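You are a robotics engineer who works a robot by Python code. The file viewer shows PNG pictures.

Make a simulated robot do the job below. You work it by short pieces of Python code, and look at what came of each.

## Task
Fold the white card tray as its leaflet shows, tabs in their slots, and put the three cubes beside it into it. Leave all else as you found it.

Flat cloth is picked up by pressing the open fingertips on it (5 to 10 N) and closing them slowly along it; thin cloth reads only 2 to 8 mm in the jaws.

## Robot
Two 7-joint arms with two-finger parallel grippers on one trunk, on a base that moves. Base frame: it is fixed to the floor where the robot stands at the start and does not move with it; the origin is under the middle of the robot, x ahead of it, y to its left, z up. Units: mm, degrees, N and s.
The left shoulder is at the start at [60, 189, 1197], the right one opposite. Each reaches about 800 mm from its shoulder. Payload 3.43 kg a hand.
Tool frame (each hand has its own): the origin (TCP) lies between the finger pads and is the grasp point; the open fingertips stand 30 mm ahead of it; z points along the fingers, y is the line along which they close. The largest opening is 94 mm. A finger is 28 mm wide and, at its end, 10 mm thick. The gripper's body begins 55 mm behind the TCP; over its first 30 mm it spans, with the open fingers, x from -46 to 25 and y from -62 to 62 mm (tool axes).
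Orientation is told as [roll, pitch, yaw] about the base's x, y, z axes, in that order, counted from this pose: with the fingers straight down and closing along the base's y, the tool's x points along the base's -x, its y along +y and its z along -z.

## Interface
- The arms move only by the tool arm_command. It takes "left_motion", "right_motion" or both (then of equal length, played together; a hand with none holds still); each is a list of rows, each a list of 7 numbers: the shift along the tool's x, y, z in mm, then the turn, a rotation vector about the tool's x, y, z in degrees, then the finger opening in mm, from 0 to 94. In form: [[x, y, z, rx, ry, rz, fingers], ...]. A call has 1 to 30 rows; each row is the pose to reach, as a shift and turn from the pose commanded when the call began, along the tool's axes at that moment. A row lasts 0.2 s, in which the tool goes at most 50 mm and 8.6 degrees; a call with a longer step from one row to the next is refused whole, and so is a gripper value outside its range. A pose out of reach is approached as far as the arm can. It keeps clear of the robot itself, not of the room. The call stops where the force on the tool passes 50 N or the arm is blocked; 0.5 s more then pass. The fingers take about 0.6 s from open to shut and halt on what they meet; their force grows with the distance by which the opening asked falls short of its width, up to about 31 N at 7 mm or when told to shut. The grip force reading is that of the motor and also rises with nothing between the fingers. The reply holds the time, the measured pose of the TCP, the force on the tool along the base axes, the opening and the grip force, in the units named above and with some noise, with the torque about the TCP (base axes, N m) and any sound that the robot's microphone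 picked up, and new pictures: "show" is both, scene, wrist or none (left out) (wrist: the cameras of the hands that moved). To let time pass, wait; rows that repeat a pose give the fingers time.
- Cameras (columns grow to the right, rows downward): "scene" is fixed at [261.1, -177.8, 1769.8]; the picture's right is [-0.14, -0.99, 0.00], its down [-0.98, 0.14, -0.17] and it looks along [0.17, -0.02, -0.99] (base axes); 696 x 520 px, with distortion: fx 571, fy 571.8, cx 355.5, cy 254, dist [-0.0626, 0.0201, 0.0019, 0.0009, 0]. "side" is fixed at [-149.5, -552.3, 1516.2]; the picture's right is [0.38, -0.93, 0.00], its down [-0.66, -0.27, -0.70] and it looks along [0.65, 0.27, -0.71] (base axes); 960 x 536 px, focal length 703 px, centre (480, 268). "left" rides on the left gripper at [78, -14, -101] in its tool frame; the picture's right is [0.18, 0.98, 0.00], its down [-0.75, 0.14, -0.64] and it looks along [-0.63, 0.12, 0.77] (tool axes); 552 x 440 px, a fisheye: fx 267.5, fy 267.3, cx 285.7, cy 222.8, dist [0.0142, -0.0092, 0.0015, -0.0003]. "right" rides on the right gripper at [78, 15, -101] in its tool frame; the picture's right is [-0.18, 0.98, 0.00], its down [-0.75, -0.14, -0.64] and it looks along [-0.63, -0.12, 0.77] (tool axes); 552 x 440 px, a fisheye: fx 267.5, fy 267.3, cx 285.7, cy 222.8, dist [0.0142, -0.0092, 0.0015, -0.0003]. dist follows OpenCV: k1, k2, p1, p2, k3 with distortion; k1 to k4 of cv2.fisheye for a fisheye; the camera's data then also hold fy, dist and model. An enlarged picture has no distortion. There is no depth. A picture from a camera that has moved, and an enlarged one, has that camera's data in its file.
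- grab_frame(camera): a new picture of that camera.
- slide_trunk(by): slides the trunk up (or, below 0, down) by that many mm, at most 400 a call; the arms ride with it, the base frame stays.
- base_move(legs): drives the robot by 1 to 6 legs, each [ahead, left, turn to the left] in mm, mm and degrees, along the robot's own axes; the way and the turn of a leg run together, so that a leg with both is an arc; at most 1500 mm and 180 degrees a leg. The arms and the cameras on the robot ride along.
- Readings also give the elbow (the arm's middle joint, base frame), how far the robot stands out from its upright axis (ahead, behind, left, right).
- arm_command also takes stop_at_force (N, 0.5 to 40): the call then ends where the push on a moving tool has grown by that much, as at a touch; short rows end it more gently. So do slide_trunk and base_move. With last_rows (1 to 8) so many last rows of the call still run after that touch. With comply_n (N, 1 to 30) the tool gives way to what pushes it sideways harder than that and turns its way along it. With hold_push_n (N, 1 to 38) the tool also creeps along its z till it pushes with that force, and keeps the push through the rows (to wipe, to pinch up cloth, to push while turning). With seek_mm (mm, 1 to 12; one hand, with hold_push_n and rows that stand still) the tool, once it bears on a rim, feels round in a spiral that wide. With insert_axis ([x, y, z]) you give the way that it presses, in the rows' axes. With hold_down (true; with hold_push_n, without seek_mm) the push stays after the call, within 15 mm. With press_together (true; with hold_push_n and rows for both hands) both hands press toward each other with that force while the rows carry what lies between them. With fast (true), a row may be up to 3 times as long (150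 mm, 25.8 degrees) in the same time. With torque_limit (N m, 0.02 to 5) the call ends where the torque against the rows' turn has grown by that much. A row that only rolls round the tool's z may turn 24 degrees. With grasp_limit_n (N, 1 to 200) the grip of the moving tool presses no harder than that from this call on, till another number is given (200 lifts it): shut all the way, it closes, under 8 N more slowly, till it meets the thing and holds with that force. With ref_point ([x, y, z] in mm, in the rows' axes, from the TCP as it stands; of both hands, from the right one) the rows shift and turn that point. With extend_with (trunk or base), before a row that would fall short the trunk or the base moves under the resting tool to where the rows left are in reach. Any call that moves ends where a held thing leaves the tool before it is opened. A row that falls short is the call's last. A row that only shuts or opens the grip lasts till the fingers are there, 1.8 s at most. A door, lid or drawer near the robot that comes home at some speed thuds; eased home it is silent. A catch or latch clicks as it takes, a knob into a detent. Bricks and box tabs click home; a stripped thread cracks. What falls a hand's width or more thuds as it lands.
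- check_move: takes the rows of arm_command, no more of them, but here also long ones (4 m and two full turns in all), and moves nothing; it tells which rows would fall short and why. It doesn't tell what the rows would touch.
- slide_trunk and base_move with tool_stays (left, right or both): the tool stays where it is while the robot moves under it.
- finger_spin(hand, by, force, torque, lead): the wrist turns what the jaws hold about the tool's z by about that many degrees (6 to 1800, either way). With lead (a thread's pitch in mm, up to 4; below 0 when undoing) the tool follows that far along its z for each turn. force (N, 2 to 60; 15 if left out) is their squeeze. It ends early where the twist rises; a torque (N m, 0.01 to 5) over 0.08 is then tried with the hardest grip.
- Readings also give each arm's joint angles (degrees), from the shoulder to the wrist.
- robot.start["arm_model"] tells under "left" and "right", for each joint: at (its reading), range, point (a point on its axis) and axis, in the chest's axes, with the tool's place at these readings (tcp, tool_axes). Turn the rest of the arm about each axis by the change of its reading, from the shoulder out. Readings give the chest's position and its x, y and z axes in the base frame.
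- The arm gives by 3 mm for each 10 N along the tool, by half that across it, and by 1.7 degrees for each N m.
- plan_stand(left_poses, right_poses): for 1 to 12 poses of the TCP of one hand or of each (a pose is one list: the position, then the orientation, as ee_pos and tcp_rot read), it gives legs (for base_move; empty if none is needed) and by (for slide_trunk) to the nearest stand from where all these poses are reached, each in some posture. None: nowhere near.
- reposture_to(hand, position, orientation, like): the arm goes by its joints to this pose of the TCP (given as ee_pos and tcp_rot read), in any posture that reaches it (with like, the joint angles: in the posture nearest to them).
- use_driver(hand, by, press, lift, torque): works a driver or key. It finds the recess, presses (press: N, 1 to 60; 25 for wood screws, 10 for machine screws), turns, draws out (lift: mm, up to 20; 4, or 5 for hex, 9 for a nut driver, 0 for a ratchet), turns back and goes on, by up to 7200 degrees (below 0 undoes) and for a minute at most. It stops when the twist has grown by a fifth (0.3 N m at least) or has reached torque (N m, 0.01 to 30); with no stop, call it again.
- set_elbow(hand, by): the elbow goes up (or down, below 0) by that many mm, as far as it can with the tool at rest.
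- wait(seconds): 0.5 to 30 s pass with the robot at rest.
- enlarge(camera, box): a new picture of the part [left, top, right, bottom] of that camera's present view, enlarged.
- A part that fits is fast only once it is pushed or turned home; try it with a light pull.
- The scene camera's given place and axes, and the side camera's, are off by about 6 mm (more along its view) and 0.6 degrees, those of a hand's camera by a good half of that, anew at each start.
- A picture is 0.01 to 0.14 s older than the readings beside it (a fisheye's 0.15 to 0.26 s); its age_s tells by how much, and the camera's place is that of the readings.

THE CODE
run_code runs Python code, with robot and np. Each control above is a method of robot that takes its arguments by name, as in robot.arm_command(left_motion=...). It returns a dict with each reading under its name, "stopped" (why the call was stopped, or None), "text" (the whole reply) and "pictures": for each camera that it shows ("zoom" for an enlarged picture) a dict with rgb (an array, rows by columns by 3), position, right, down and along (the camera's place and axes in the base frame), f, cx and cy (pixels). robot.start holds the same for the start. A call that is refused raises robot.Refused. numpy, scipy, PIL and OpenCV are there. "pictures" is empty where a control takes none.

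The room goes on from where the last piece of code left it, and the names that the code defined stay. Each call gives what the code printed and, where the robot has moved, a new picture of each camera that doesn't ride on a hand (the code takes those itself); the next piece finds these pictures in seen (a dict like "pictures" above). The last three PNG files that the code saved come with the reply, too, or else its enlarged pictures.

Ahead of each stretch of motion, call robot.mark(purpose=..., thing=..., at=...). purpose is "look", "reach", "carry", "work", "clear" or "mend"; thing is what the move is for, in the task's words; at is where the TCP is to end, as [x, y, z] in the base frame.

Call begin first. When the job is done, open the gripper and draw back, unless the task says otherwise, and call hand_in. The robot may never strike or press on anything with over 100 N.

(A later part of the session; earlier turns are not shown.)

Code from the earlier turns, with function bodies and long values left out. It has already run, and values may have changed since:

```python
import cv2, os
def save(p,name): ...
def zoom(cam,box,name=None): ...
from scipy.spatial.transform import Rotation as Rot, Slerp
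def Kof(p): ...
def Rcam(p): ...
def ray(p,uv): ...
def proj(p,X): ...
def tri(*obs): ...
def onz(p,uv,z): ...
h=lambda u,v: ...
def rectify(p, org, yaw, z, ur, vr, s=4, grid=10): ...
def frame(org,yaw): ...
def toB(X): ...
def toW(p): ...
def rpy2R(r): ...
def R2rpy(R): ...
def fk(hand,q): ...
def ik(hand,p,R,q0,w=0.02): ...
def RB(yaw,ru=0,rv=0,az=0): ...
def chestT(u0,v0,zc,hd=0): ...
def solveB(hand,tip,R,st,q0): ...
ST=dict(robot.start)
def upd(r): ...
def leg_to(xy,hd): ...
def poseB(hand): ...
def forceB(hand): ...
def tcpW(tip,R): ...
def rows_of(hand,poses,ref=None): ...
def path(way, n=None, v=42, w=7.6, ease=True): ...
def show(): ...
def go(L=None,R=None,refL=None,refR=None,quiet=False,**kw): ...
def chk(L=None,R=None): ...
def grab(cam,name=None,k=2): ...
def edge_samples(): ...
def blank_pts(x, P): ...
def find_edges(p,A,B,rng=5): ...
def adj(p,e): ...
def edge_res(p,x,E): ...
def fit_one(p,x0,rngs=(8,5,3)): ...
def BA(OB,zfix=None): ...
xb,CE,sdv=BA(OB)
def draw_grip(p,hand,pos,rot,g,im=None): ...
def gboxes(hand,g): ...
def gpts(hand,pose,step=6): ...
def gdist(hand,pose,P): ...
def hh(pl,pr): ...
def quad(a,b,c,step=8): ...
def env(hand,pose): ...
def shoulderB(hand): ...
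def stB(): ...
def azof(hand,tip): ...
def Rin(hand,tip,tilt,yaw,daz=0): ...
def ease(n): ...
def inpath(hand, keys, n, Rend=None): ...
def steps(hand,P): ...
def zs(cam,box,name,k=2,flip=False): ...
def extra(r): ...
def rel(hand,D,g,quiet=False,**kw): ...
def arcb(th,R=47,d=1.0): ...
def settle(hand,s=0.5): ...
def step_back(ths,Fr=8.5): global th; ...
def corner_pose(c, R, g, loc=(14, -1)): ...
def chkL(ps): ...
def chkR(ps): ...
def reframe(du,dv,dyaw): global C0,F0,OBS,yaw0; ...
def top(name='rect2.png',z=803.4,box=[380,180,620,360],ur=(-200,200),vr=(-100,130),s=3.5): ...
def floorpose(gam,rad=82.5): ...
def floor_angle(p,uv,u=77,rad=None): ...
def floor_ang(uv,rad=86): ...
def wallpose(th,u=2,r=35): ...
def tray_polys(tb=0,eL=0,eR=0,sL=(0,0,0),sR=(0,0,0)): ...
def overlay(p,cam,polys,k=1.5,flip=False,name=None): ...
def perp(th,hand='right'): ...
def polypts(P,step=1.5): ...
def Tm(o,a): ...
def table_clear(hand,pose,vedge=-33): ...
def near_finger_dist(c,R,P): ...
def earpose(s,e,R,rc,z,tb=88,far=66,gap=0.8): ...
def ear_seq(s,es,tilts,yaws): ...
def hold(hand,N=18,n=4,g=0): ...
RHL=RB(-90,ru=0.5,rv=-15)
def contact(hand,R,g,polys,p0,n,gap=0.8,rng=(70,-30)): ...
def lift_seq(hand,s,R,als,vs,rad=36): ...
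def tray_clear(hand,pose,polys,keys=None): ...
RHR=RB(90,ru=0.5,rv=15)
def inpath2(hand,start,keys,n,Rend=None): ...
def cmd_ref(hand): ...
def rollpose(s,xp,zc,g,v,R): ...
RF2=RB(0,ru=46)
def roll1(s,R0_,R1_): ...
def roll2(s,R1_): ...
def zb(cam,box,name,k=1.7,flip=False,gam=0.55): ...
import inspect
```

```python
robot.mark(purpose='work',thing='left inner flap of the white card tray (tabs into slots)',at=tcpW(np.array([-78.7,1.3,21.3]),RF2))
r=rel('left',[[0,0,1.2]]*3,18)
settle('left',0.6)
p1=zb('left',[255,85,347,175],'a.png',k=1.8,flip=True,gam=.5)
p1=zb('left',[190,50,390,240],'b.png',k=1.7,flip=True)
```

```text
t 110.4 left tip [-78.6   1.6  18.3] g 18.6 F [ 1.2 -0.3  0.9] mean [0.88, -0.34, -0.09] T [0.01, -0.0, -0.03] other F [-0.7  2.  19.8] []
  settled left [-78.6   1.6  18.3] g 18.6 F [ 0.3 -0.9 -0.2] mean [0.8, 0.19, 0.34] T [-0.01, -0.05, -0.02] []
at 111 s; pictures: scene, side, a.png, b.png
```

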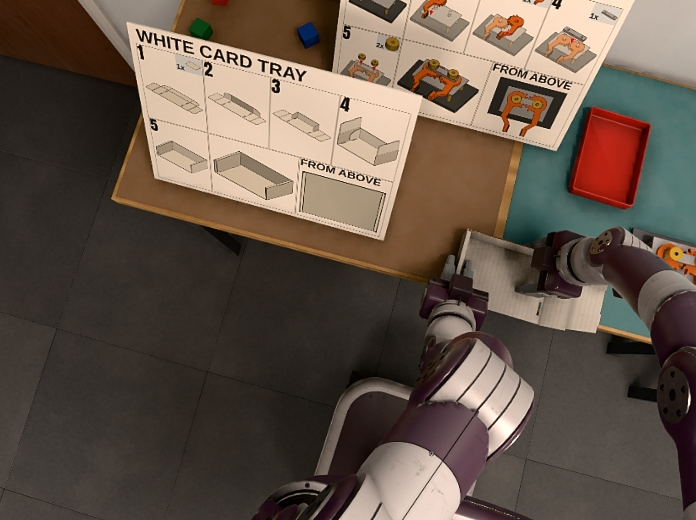

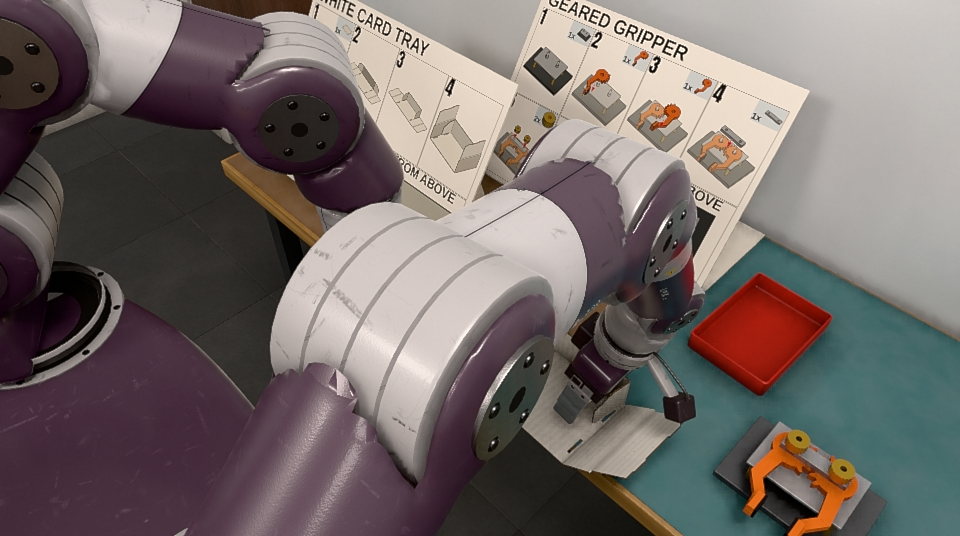

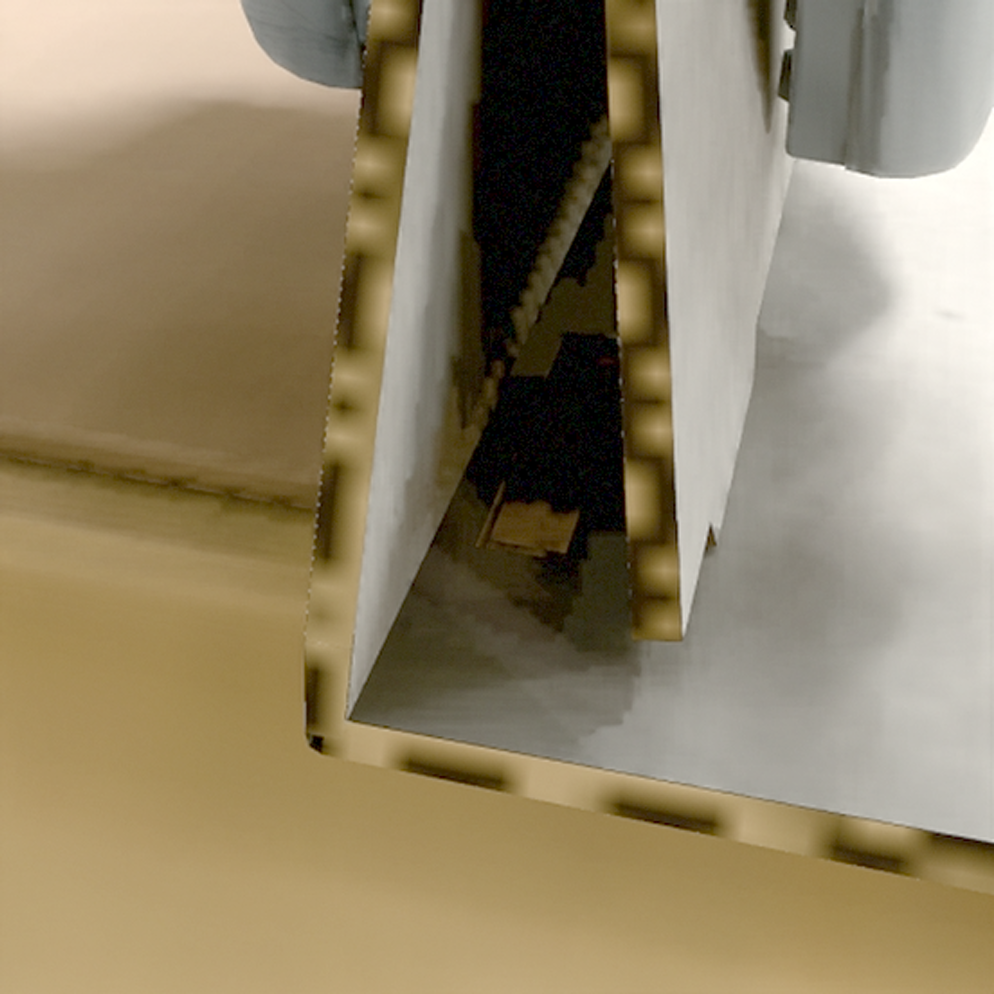

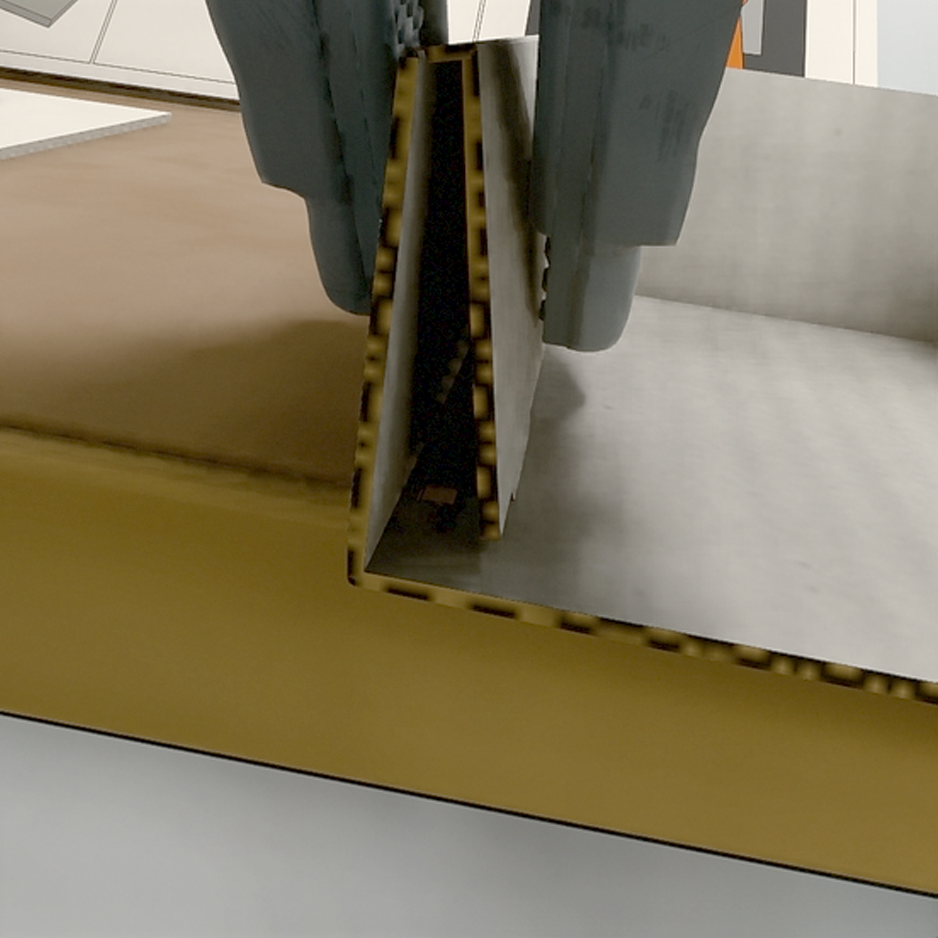

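```python
def section(cam,box,v,ur,zr,s=16,name='a.png',gam=.55):
    p=zoom(cam,box); q=adj(p,CE[cam])
    us=np.arange(ur[0],ur[1],1/s); zz=np.arange(zr[1],zr[0],-1/s)
    U,Z=np.meshgrid(us,zz); P=np.c_[U.ravel(),np.full(U.size,v),Z.ravel()]
    px=proj(q,toW(P)).reshape(U.shape+(2,)).astype(np.float32)
    im=cv2.remap((255*(p['rgb']/255.)**gam).astype(np.uint8),px[...,0],px[...,1],cv2.INTER_CUBIC)
    for u in range(int(np.ceil(ur[0]/5)*5),int(ur[1]),5):
        x=int((u-ur[0])*s); cv2.line(im,(x,0),(x,12),(255,0,0),1); cv2.putText(im,str(u),(x-12,25),0,.4,(255,0,0))
    for z in range(int(np.ceil(zr[0]/5)*5),int(zr[1]),5):
        y=int((zr[1]-z)*s); cv2.line(im,(0,y),(12,y),(255,0,0),1); cv2.putText(im,str(z),(14,y+4),0,.4,(255,0,0))
    save(im,name); return p
pS=section('left',[230,85,375,240],-54,(-95,-55),(-6,58))
p2=zb('left',[270,195,340,255],'b.png',k=1.8,flip=True,gam=.5)
```

```text
at 111 s; pictures: a.png, b.png
```

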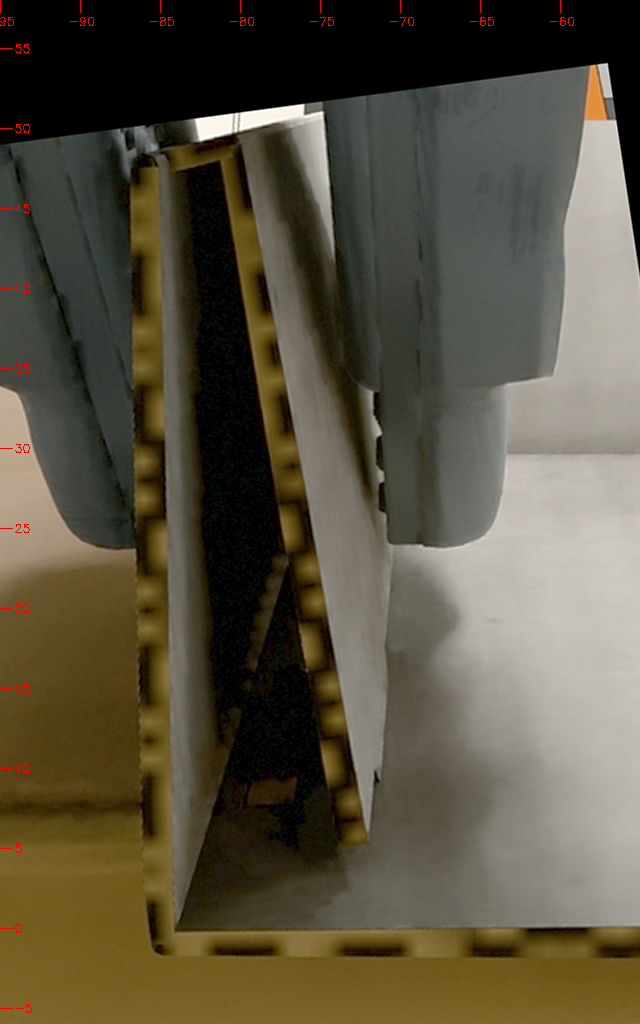

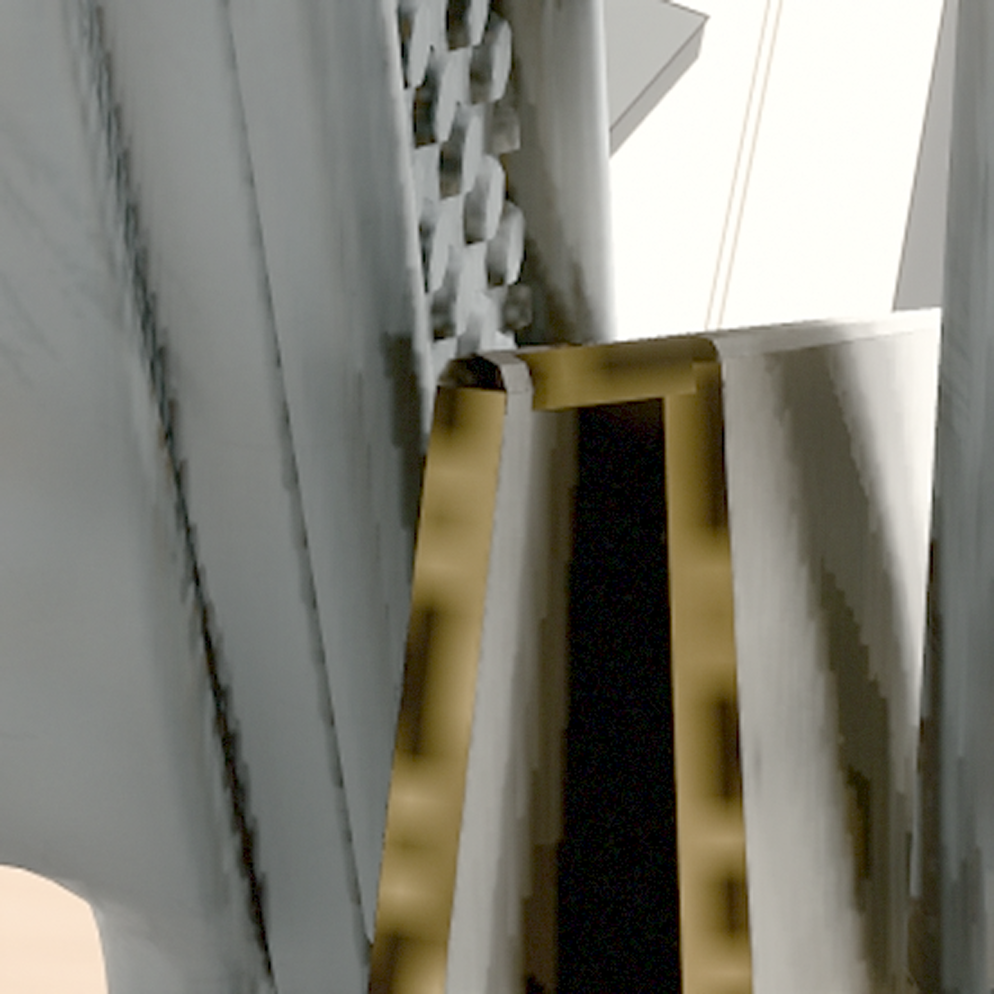

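```python
Ry=lambda a: Rot.from_euler('y',a,degrees=True).as_matrix()
RT=Ry(10)@RF2
PT=(np.array([-81.3,1.6,16.2]),RT,15.)
print(hh(PT,poseB('right')),hh(poseB('left'),poseB('right')),table_clear('left',PT,-43),table_clear('left',poseB('left'),-43))
L=path([poseB('left'),PT],n=4); chk(L=L)
```

```text
(62, 'body', 'body') (70, 'body', 'bump') 3 8
every row is in reach
at 111 s; pictures: scene, side
```

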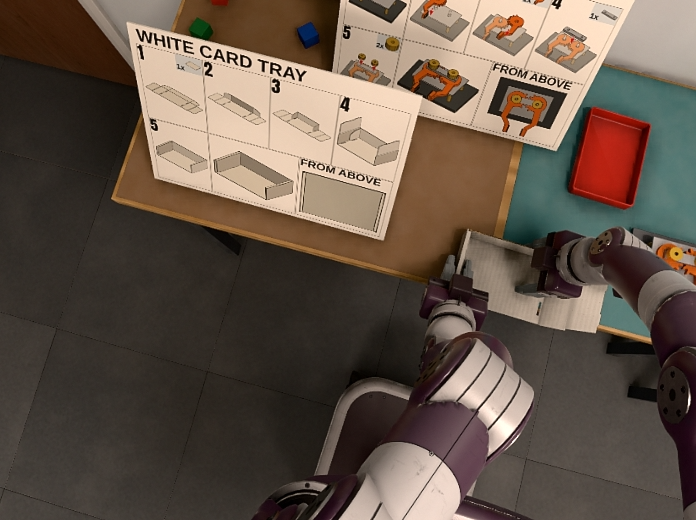

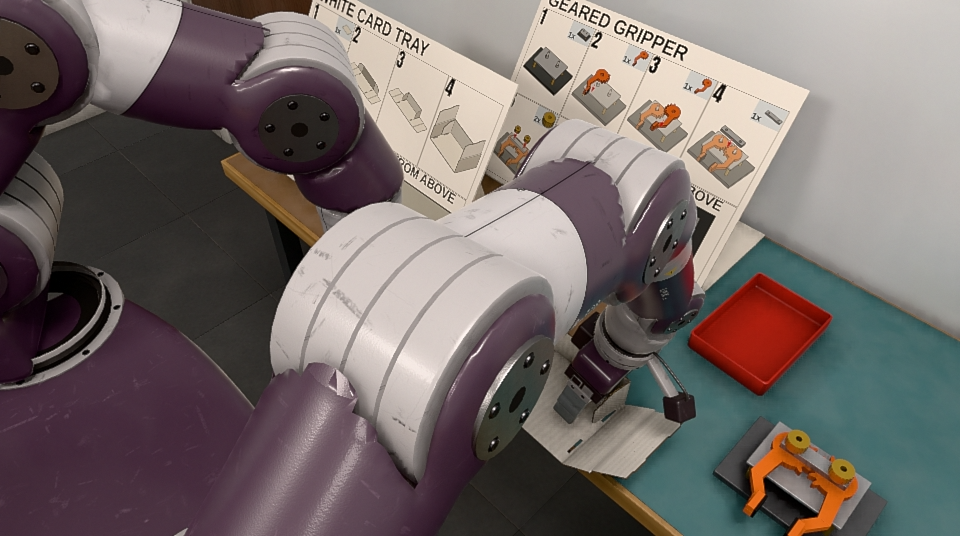

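```python
robot.mark(purpose='work',thing='left inner flap of the white card tray (tabs into slots)',at=tcpW(PT[0],RT))
L=path([poseB('left'),PT],n=5); L=[(a,b,15.) for a,b,c in L]+[PT]*2
L[0]=(L[0][0],L[0][1],18.); L[1]=(L[1][0],L[1][1],18.)
r=go(L=L)
p1=zb('left',[255,85,347,175],'a.png',k=1.8,flip=True,gam=.5)
pS=section('left',[230,85,375,250],-54,(-95,-55),(-6,58),name='b.png')
```

```text
left tip [-80.12, 0.89, 19.88] z [-0.118, 0.72, -0.684] y [-0.986, -0.001, 0.169] g 15.9 gf 4.1 F [2.1 0.4 6.1] q [-29.6, 36.8, 66.5, 76.3, 40.2, -46.5, -13.6] elb [ -72.6 -194.8  448.6]
right tip [38.88, 28.9, 4.41] z [-0.257, -0.016, -0.966] y [0.041, -0.999, 0.005] g 64.0 gf 0.2 F [-1.   0.9 22.1] q [-11.8, 53.9, 37.9, 57.7, 28.9, 32.0, -106.6] elb [ 129.3 -132.5  448.4]
at 113 s; pictures: scene, side, a.png, b.png
```

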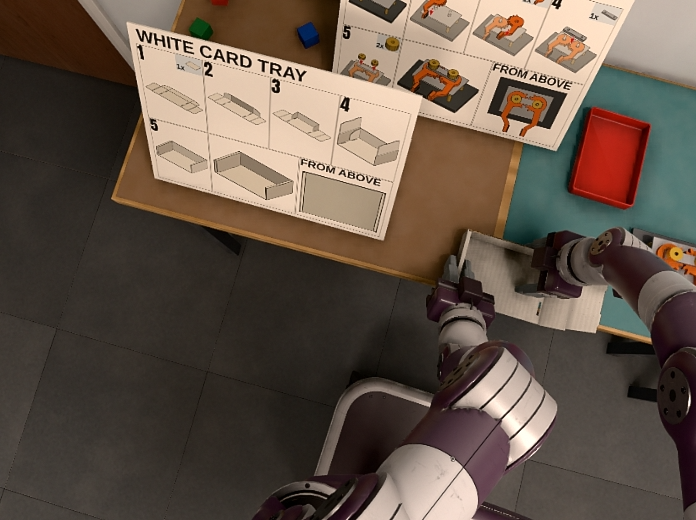

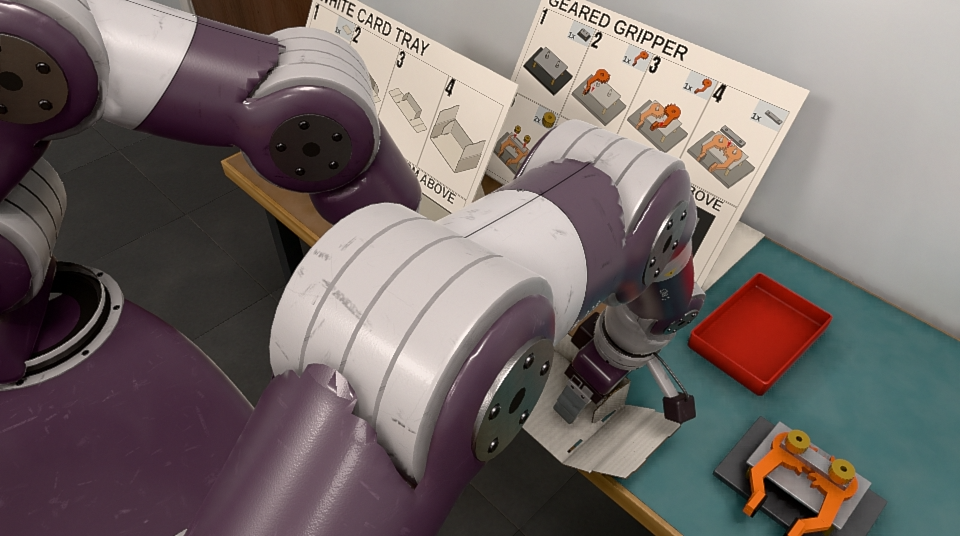

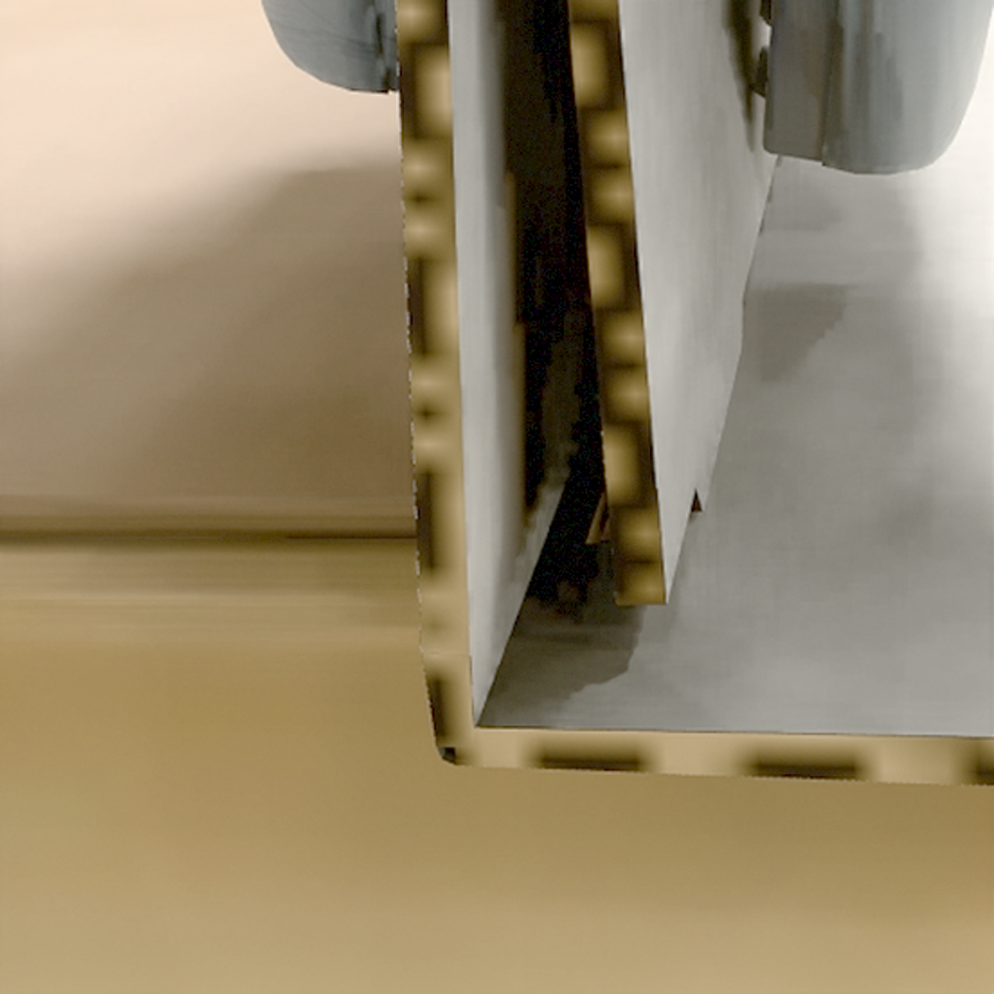

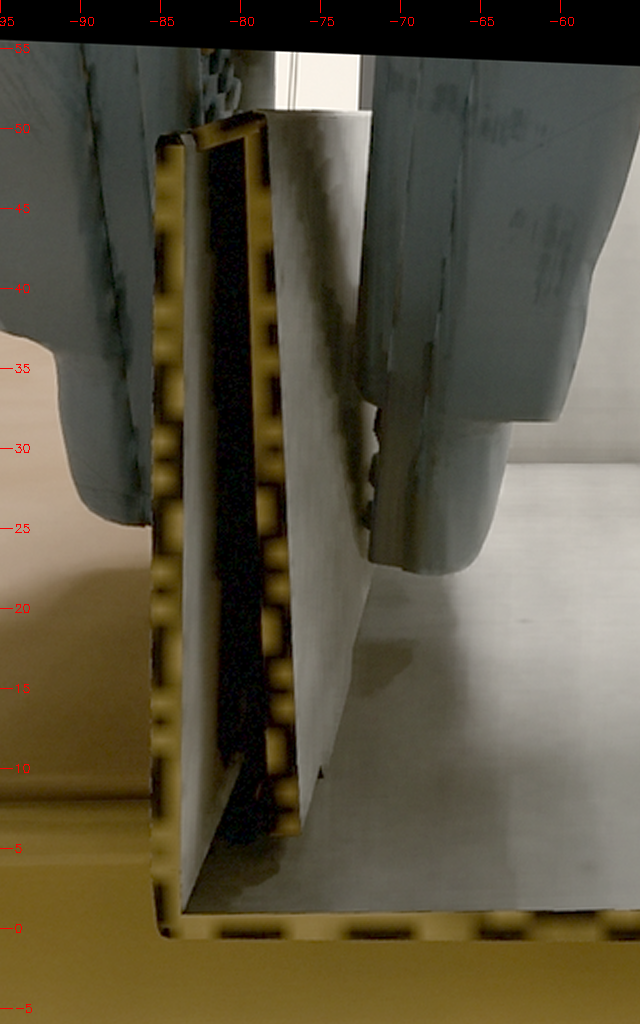

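```python
r=rel('left',[[-1.2,0,0],[-2.5,0,0],[-2.5,0,0],[-2.5,0,0]],15)
p1=zb('left',[255,85,347,175],'a.png',k=1.8,flip=True,gam=.5)
pS=section('left',[230,85,375,250],-54,(-95,-55),(-6,58),name='b.png')
```

```text
t 113.4 left tip [-82.8   0.1  18. ] g 15.7 F [ 6.7 -0.3  3. ] mean [6.75, -1.14, 2.64] T [0.01, -0.22, -0.07] other F [-2.5  1.1 21.1] []
at 113 s; pictures: scene, side, a.png, b.png
```

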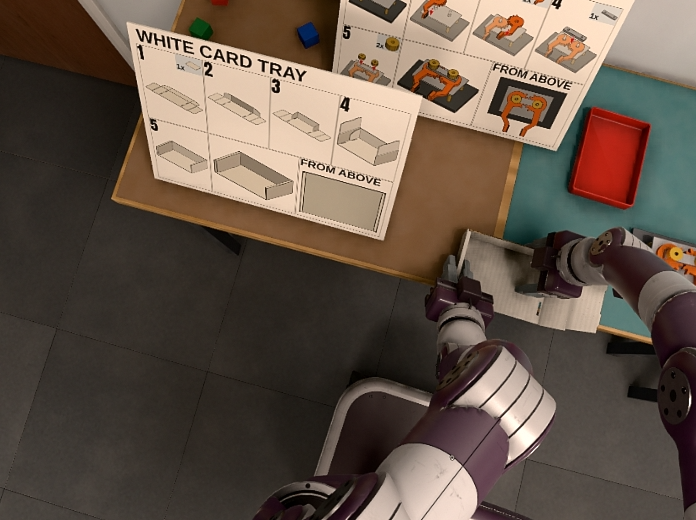

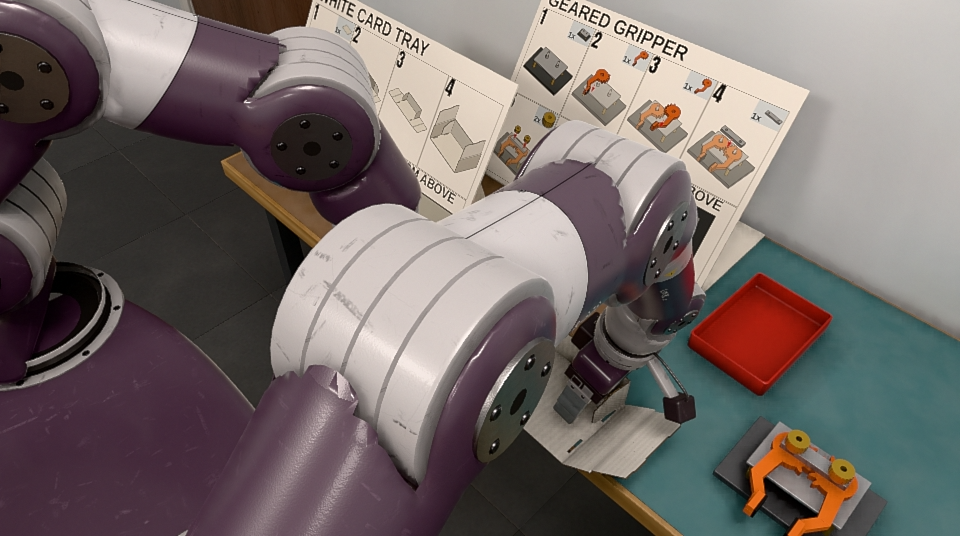

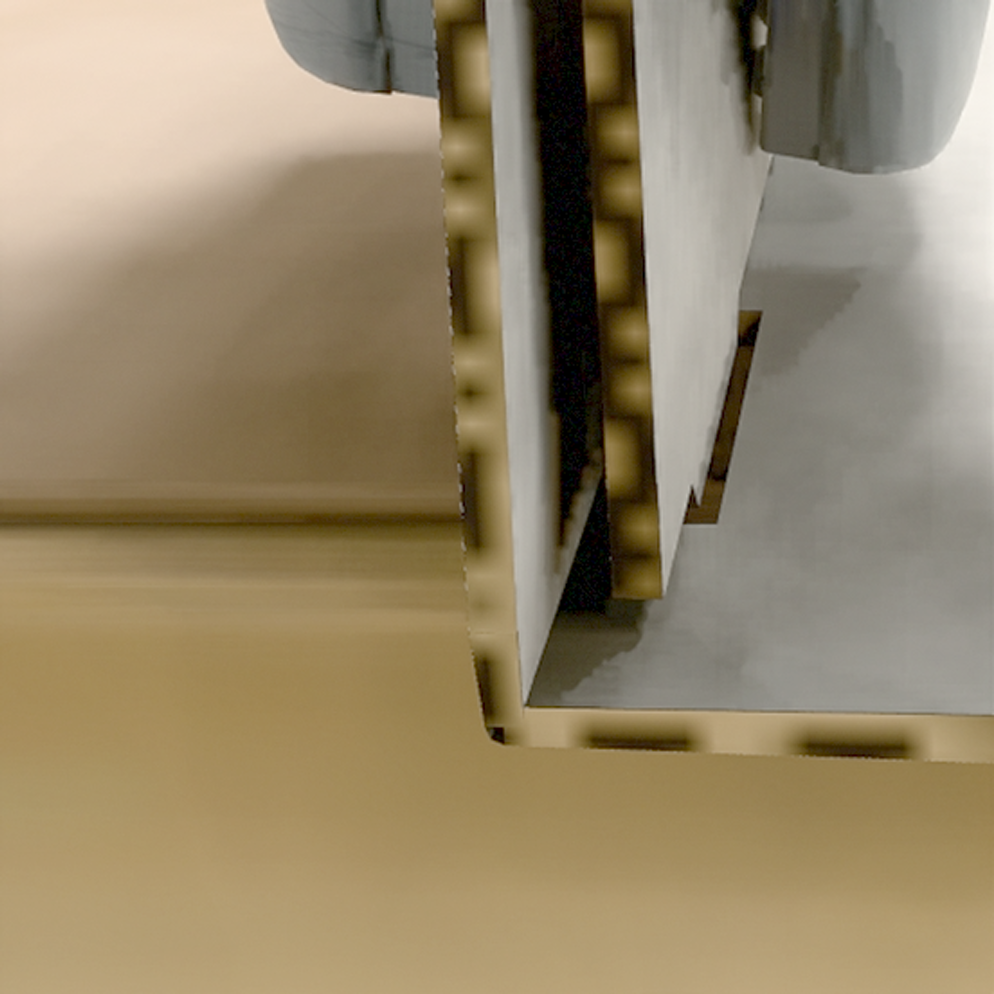

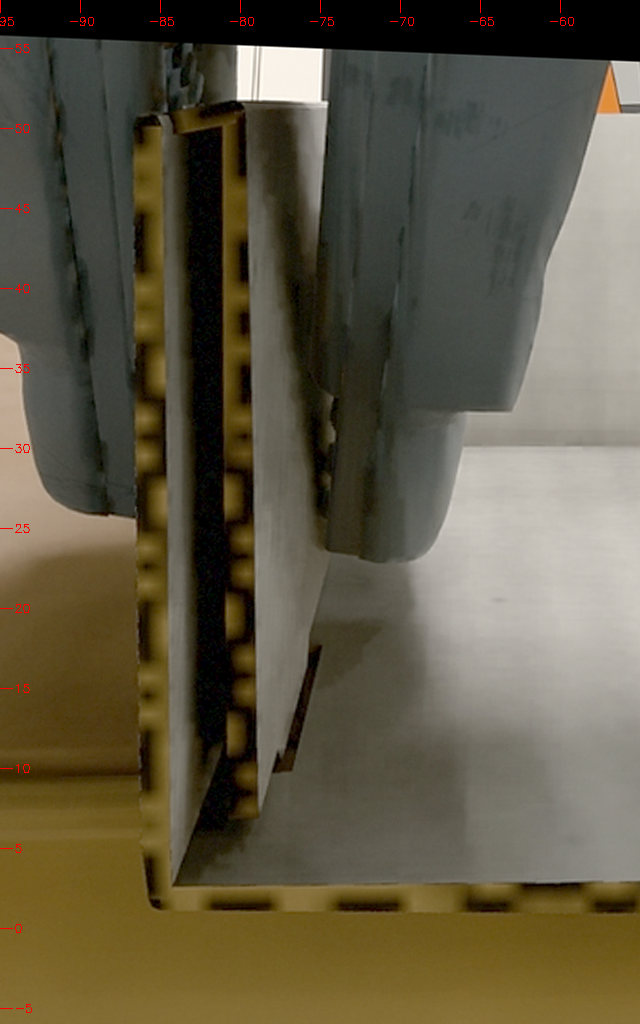

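```python
print(r['text'])
p1=zb('left',[262,110,302,150],'a.png',k=2.0,flip=True,gam=.5)
for yaw,ru,rv,g,vc in [(90,.5,15,63,66),(90,.5,15,0,40),(90,.5,15,30,50),(90,.5,10,63,66),(90,10,15,63,66)]:
    R=RB(yaw,ru=ru,rv=rv); P=(np.array([-80,vc,51.]),R,g)
    print(yaw,ru,rv,g,vc,hh(poseB('left'),P),env('right',P))
    chk(R=[(np.array([39,30,65.]),RHR,63),(np.array([-80,vc,65.]),R,g),P])
```

```text
time_s: 113.4
left_ee_pos: [351.3, -357.0, 840.6]
left_tcp_rot: [13.7, -45.1, -34.9]
left_wrist_force: [-3.1, -5.9, 3.0]
left_mean force: [-3.87, -5.65, 2.64]
left_torque: [-0.2, 0.08, -0.07]
left_grip_width: 15.7
left_grasp_force: 3.1
left_joint angles: [-29.2, 36.7, 66.7, 76.4, 39.5, -46.6, -13.4]
left_elbow: [186.8, -288.4, 1253.1]
right_ee_pos: [344.6, -492.8, 835.4]
right_tcp_rot: [0.3, -15.0, 67.5]
right_wrist_force: [2.0, 1.8, 21.1]
right_mean force: [1.82, 2.1, 21.1]
right_still pressing with: 22
right_torque: [0.22, 0.69, -0.09]
right_grip_width: 63.9
right_grasp_force: 0.1
right_joint angles: [-11.8, 53.9, 37.9, 57.7, 29.0, 32.1, -106.6]
right_elbow: [159.9, -500.0, 1249.9]
left joints allow a turn about the tool's z of: [160.0, -200.0]
trunk travel left (down, up): [-767.0, 223.0]
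robot x, y, heading: [-84.3, -233.4, -26.1]
stands out: [553.0, 259.0, 277.0, 267.0]
chest position: [-86.4, -233.4, 1195.1]
chest axes: [[0.8983, -0.4394, 0.0], [0.4394, 0.8983, 0.0006], [-0.0002, -0.0005, 1.0]]
90 0.5 15 63 66 (26, 'tip', 'tip') {'L1': (113, 'bump'), 'L2': (153, 'tip'), 'red': (156, 'fing'), 'kit': (192, 'cam')}
every row is in reach
90 0.5 15 0 40 (30, 'tip', 'tip') {'L1': (115, 'bump'), 'L2': (205, 'body'), 'red': (173, 'body'), 'kit': (192, 'cam')}
every row is in reach
90 0.5 15 30 50 (26, 'tip', 'tip') {'L1': (114, 'bump'), 'L2': (185, 'tip'), 'red': (168, 'body'), 'kit': (192, 'cam')}
every row is in reach
90 0.5 10 63 66 (26, 'tip', 'tip') {'L1': (104, 'bump'), 'L2': (154, 'tip'), 'red': (158, 'fing'), 'kit': (204, 'cam')}
every row is in reach
90 10 15 63 66 (21, 'tip', 'tip') {'L1': (114, 'bump'), 'L2': (156, 'tip'), 'red': (159, 'fing'), 'kit': (191, 'cam')}
every row is in reach
at 113 s; pictures: scene, side, a.png
```

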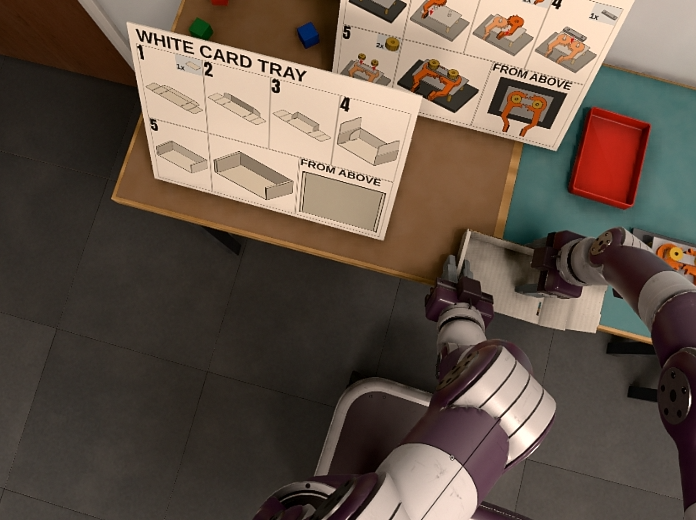

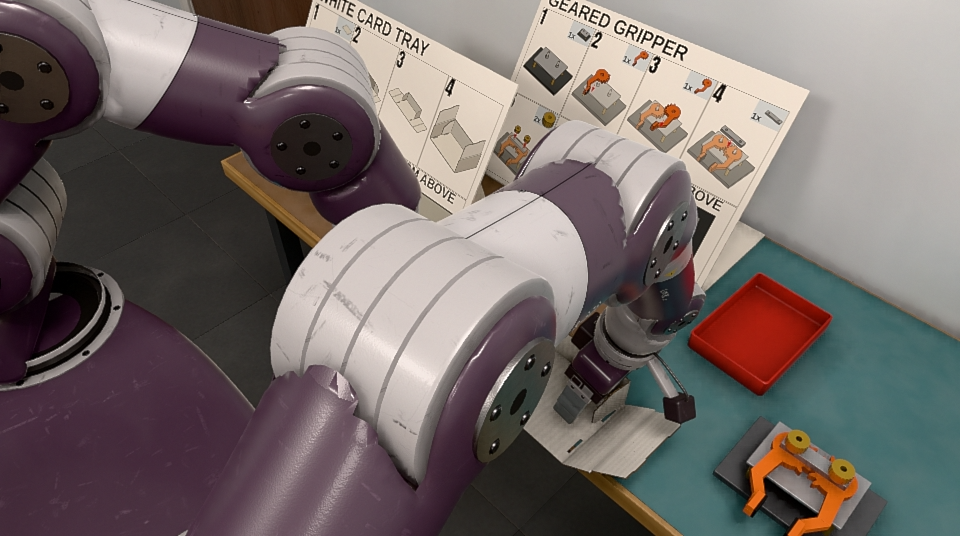

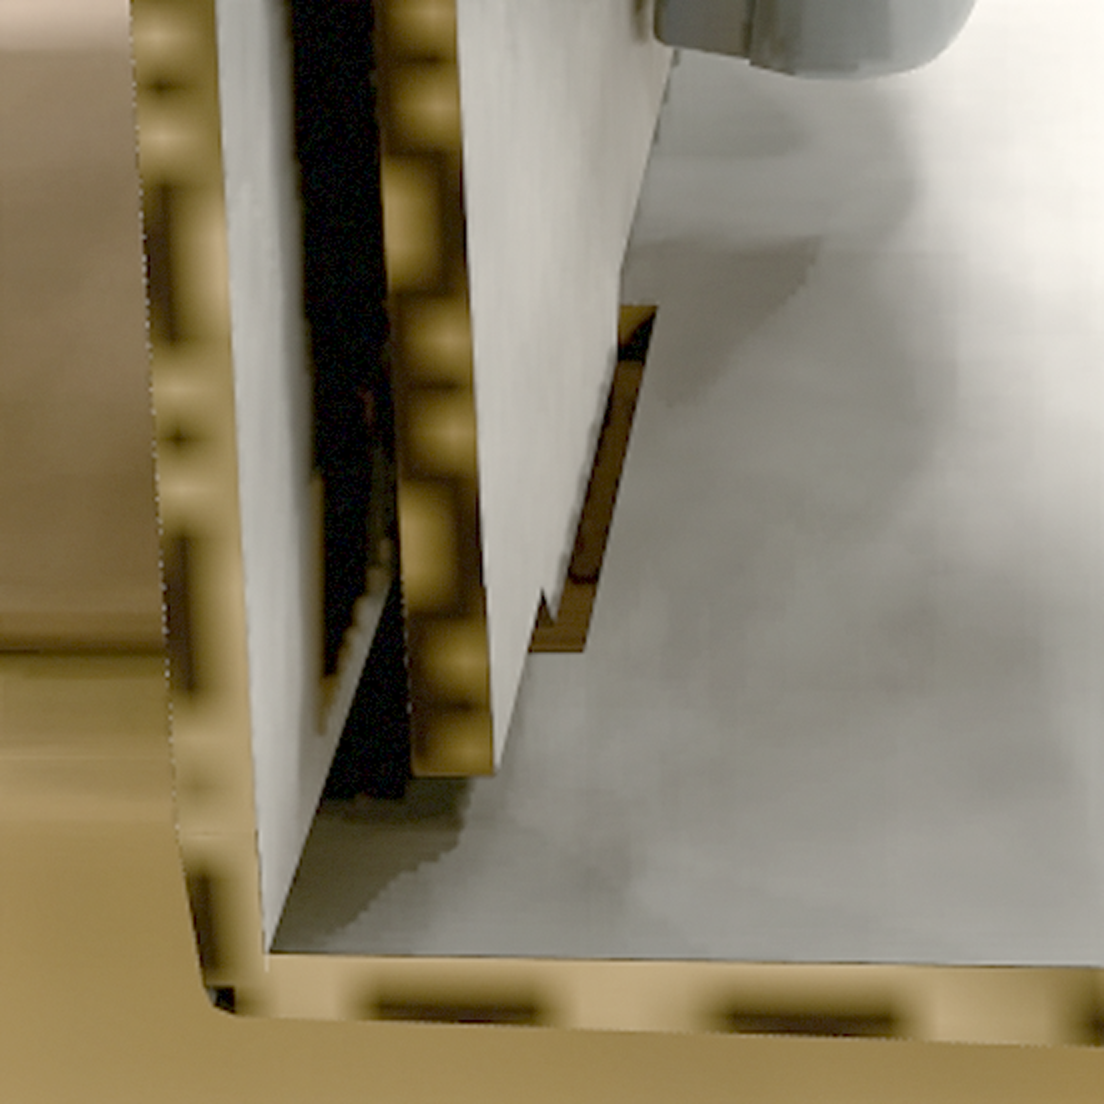

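```python
r=rel('left',[[-1.2,0,-.8],[-2.2,0,-2],[-3,0,-3.2],[-3,0,-3.2],[-3,0,-3.2]],15)
p1=zb('left',[262,110,302,150],'a.png',k=1.6,flip=True,gam=.5)
pS=section('left',[230,85,375,250],-54,(-95,-55),(-6,58),name='b.png')
```

```text
t 114.5 left tip [-82.3   1.2  16.6] g 16.3 F [10.7 -3.4  7.4] mean [10.78, -1.71, 7.41] T [0.05, -0.34, -0.12] other F [-3.7  1.5 20.4] ['heard: click, click']
at 115 s; pictures: scene, side, a.png, b.png
```

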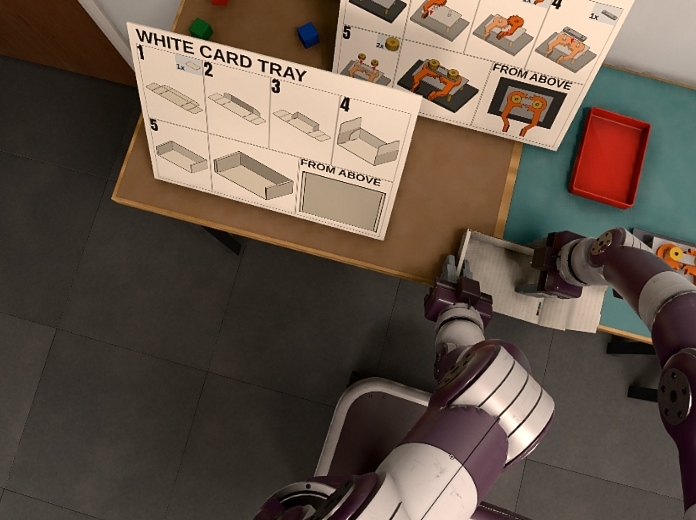

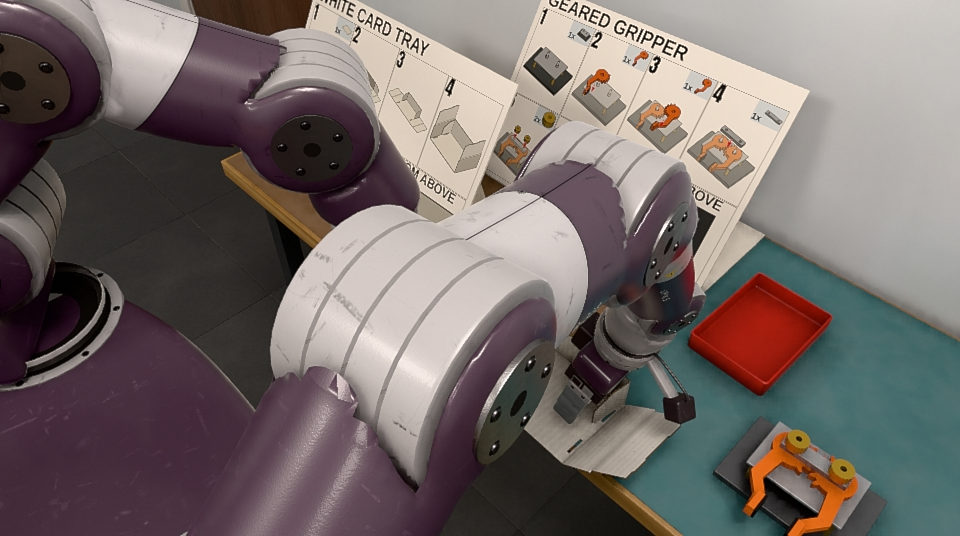

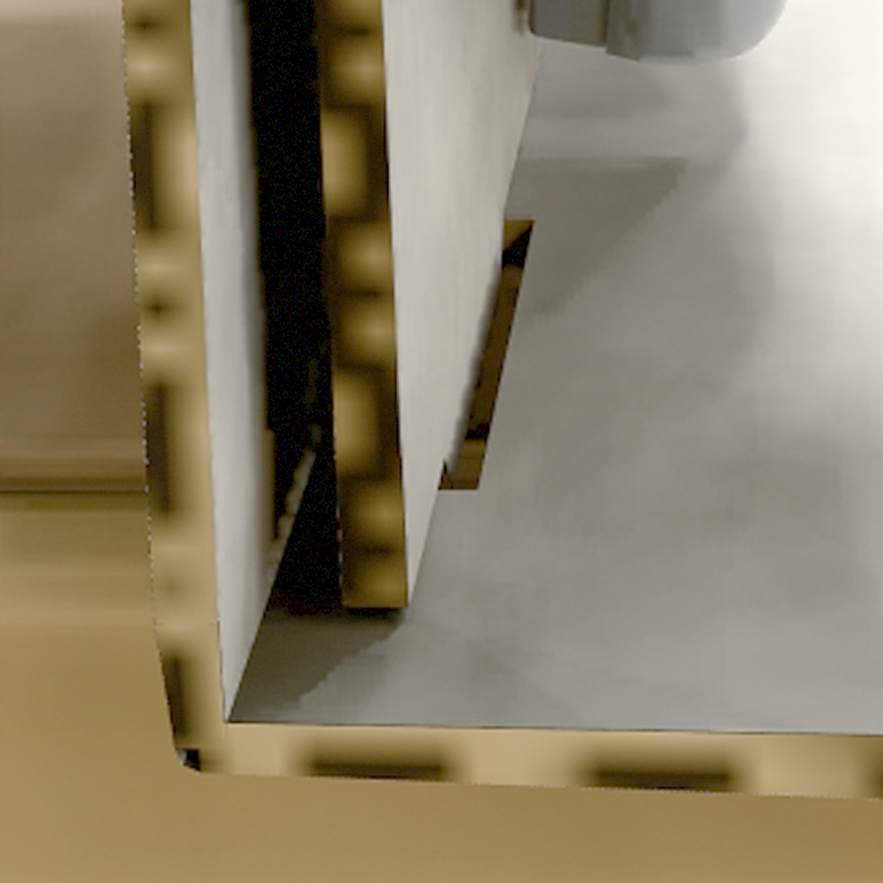

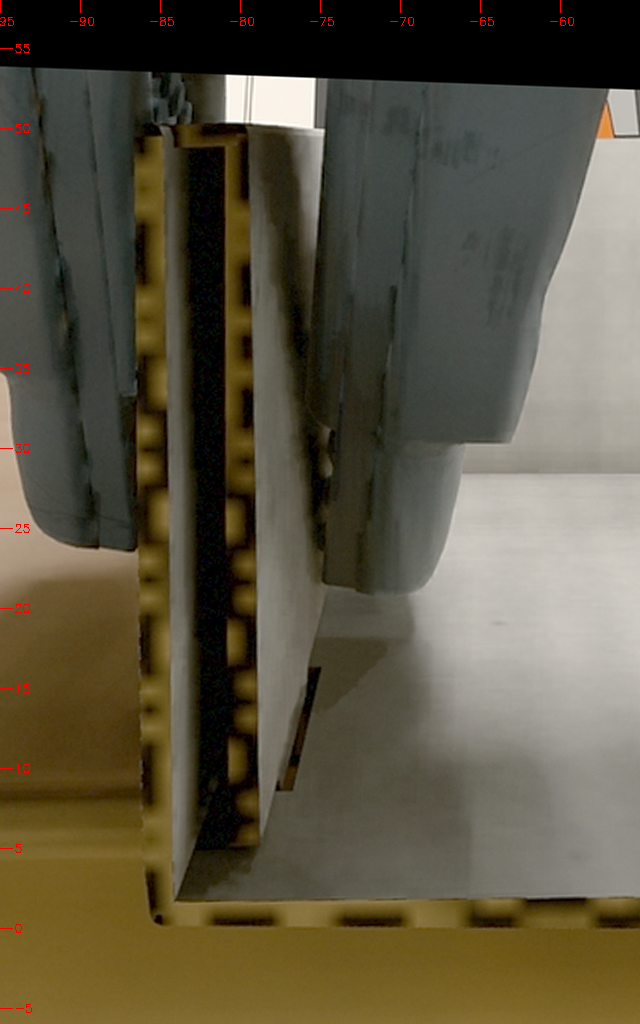

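```python
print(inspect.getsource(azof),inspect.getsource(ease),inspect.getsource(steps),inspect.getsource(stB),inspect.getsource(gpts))
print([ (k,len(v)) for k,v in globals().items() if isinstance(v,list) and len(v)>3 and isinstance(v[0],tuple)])
print(azof('left',[-79,0,20]),azof('left',[-39,30,20]), cmd_ref('left')[0], RHL.round(2))
for k,v in list(globals().items()):
    if isinstance(v,list) and len(v)>3 and isinstance(v[0],tuple) and len(v[0])==8: print(k,np.round(np.array(v,float),2).tolist())
```

```text
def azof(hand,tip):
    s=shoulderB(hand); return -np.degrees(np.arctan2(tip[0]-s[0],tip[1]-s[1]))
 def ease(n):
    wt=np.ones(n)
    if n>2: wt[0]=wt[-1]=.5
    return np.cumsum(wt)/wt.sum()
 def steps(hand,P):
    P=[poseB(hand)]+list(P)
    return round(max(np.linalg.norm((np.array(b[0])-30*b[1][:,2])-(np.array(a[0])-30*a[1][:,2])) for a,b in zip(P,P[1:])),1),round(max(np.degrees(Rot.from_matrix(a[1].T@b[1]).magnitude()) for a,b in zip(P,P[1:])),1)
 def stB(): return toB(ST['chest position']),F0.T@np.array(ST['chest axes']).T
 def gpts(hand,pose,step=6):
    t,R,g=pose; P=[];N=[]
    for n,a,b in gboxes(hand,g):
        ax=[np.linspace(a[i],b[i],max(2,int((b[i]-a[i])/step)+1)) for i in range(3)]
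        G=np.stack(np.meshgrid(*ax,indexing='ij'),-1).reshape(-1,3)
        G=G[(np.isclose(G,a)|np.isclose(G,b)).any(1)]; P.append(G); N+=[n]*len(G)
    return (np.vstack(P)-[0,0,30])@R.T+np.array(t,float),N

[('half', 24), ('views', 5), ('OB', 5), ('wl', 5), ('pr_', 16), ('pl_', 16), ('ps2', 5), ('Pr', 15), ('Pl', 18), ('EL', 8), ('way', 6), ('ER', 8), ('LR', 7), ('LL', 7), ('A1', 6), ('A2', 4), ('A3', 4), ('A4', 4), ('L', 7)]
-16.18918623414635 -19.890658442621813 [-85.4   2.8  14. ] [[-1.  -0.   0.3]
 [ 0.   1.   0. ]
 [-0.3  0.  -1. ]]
at 115 s; pictures: none, as the robot has not moved
```

```python
def simq(hand,P,q=None,pr=True):
    st=stB(); q=np.array(ST[hand+'_joint angles'] if q is None else q,float); Q=[]
    for t,R,g in P:
        q,e1,e2,_=solveB(hand,t,R,st,q); Q.append(q.copy())
        if pr: print(np.round(t),np.round(q),round(e1,1))
    return np.array(Q)
TP=tray_polys(90,90,100,(90,90,90),(40,0,0))
S0=(np.array([-78.7,1.3,21.]),Ry(3)@RF2,24.)
pre=[(np.array([-81.,1.3,17.5]),Ry(8)@RF2,24.),S0]
keys=[(0,-78.7,1.3,21,46,0,16.2,24),(.14,-78.7,-2,66,42,-3,9,24),(.3,-80,0,84,31,-18,0,30),(.62,-70,18,88,8,-58,0,55),(.82,-52,29,80,9,-80,-50,62),(1,-42,32,66,15,-90,-68,62)]
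L1_=inpath2('left',S0,keys,18,RHL)
L2_=[(np.array([-40,32.5,42.]),RHL,62),(np.array([-39,31,19.]),RHL,62),(np.array([-39,28.5,8.]),RHL,62)]
LA=pre+L1_+L2_
print(len(LA),steps('left',LA)); simq('left',LA)
print([ (hh(p,poseB('right'))[0],tray_clear('left',p,TP)[:2],env('left',p)['L1'][0]) for p in LA]); chk(L=LA)
```

```text
23 (np.float64(24.1), np.float64(8.9))
[-81.   1.  18.] [-29.  37.  67.  76.  38. -46. -11.] 0.0
[-79.   1.  21.] [-27.  34.  69.  76.  31. -46.  -4.] 0.0
[-79.  -1.  43.] [-25.  28.  70.  81.  26. -44.  -2.] 0.0
[-79.  -2.  60.] [-22.  22.  69.  85.  20. -40.   0.] 0.0
[-79.  -2.  70.] [-19.  19.  68.  87.  14. -35.   2.] 0.0
[-79.  -1.  78.] [-17.  17.  66.  88.   6. -29.   2.] 0.0
[-80.  -0.  83.] [-15.  17.  63.  88.   1. -21.  -0.] 0.0
[-80.   1.  85.] [-15.  18.  60.  87.   0. -14.  -6.] 0.0
[-79.   3.  86.] [-15.  20.  57.  85.   0.  -5. -12.] 0.0
[-77.   7.  87.] [-15.  22.  53.  82.  -0.   4. -19.] 0.0
[-75.  10.  87.] [-15.  26.  49.  79.  -0.  13. -26.] 0.0
[-73.  14.  88.] [-15.  29.  46.  76.  -0.  19. -34.] 0.0
[-70.  17.  88.] [-15.  31.  45.  74.  -0.  23. -40.] 0.0
[-67.  21.  87.] [-15.  32.  44.  73.   2.  23. -49.] 0.0
[-61.  24.  85.] [-14.  33.  44.  71.   8.  25. -62.] 0.0
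[-56.  27.  82.] [-14.  35.  44.  68.  13.  28. -72.] 0.0
[-51.  29.  79.] [-13.  37.  43.  66.  15.  30. -79.] 0.0
[-48.  31.  76.] [-13.  38.  43.  64.  18.  32. -86.] 0.0
[-45.  32.  71.] [-12.  39.  44.  62.  22.  33. -93.] 0.0
[-42.  32.  66.] [ -11.   40.   45.   60.   26.   34. -100.] 0.0
[-40.  32.  42.] [ -11.   44.   45.   57.   27.   33. -101.] 0.0
[-39.  31.  19.] [ -11.   48.   45.   55.   29.   31. -102.] 0.0
[-39.  28.   8.] [ -11.   49.   46.   54.   29.   31. -103.] 0.0
[(64, (4, 'floor'), 109), (67, (8, 'spineL'), 112), (73, (9, 'wallL'), 114), (76, (10, 'flapL'), 116), (75, (16, 'wallL'), 117), (75, (24, 'flapL'), 117), (74, (28, 'spineL'), 115), (71, (30, 'spineL'), 113), (68, (32, 'flapL'), 110), (64, (33, 'spineL'), 108), (61, (35, 'spineL'), 106), (60, (37, 'flapL'), 106), (59, (37, 'spineL'), 107), (60, (36, 'spineL'), 109), (58, (35, 'spineL'), 111), (56, (34, 'flapL'), 104), (54, (30, 'back'), 92), (53, (26, 'back'), 82), (54, (21, 'back'), 71), (54, (16, 'back'), 63), (46, (7, 'back'), 56), (39, (5, 'back'), 51), (36, (3, 'back'), 49)]
every row is in reach
at 115 s; pictures: scene, side
```

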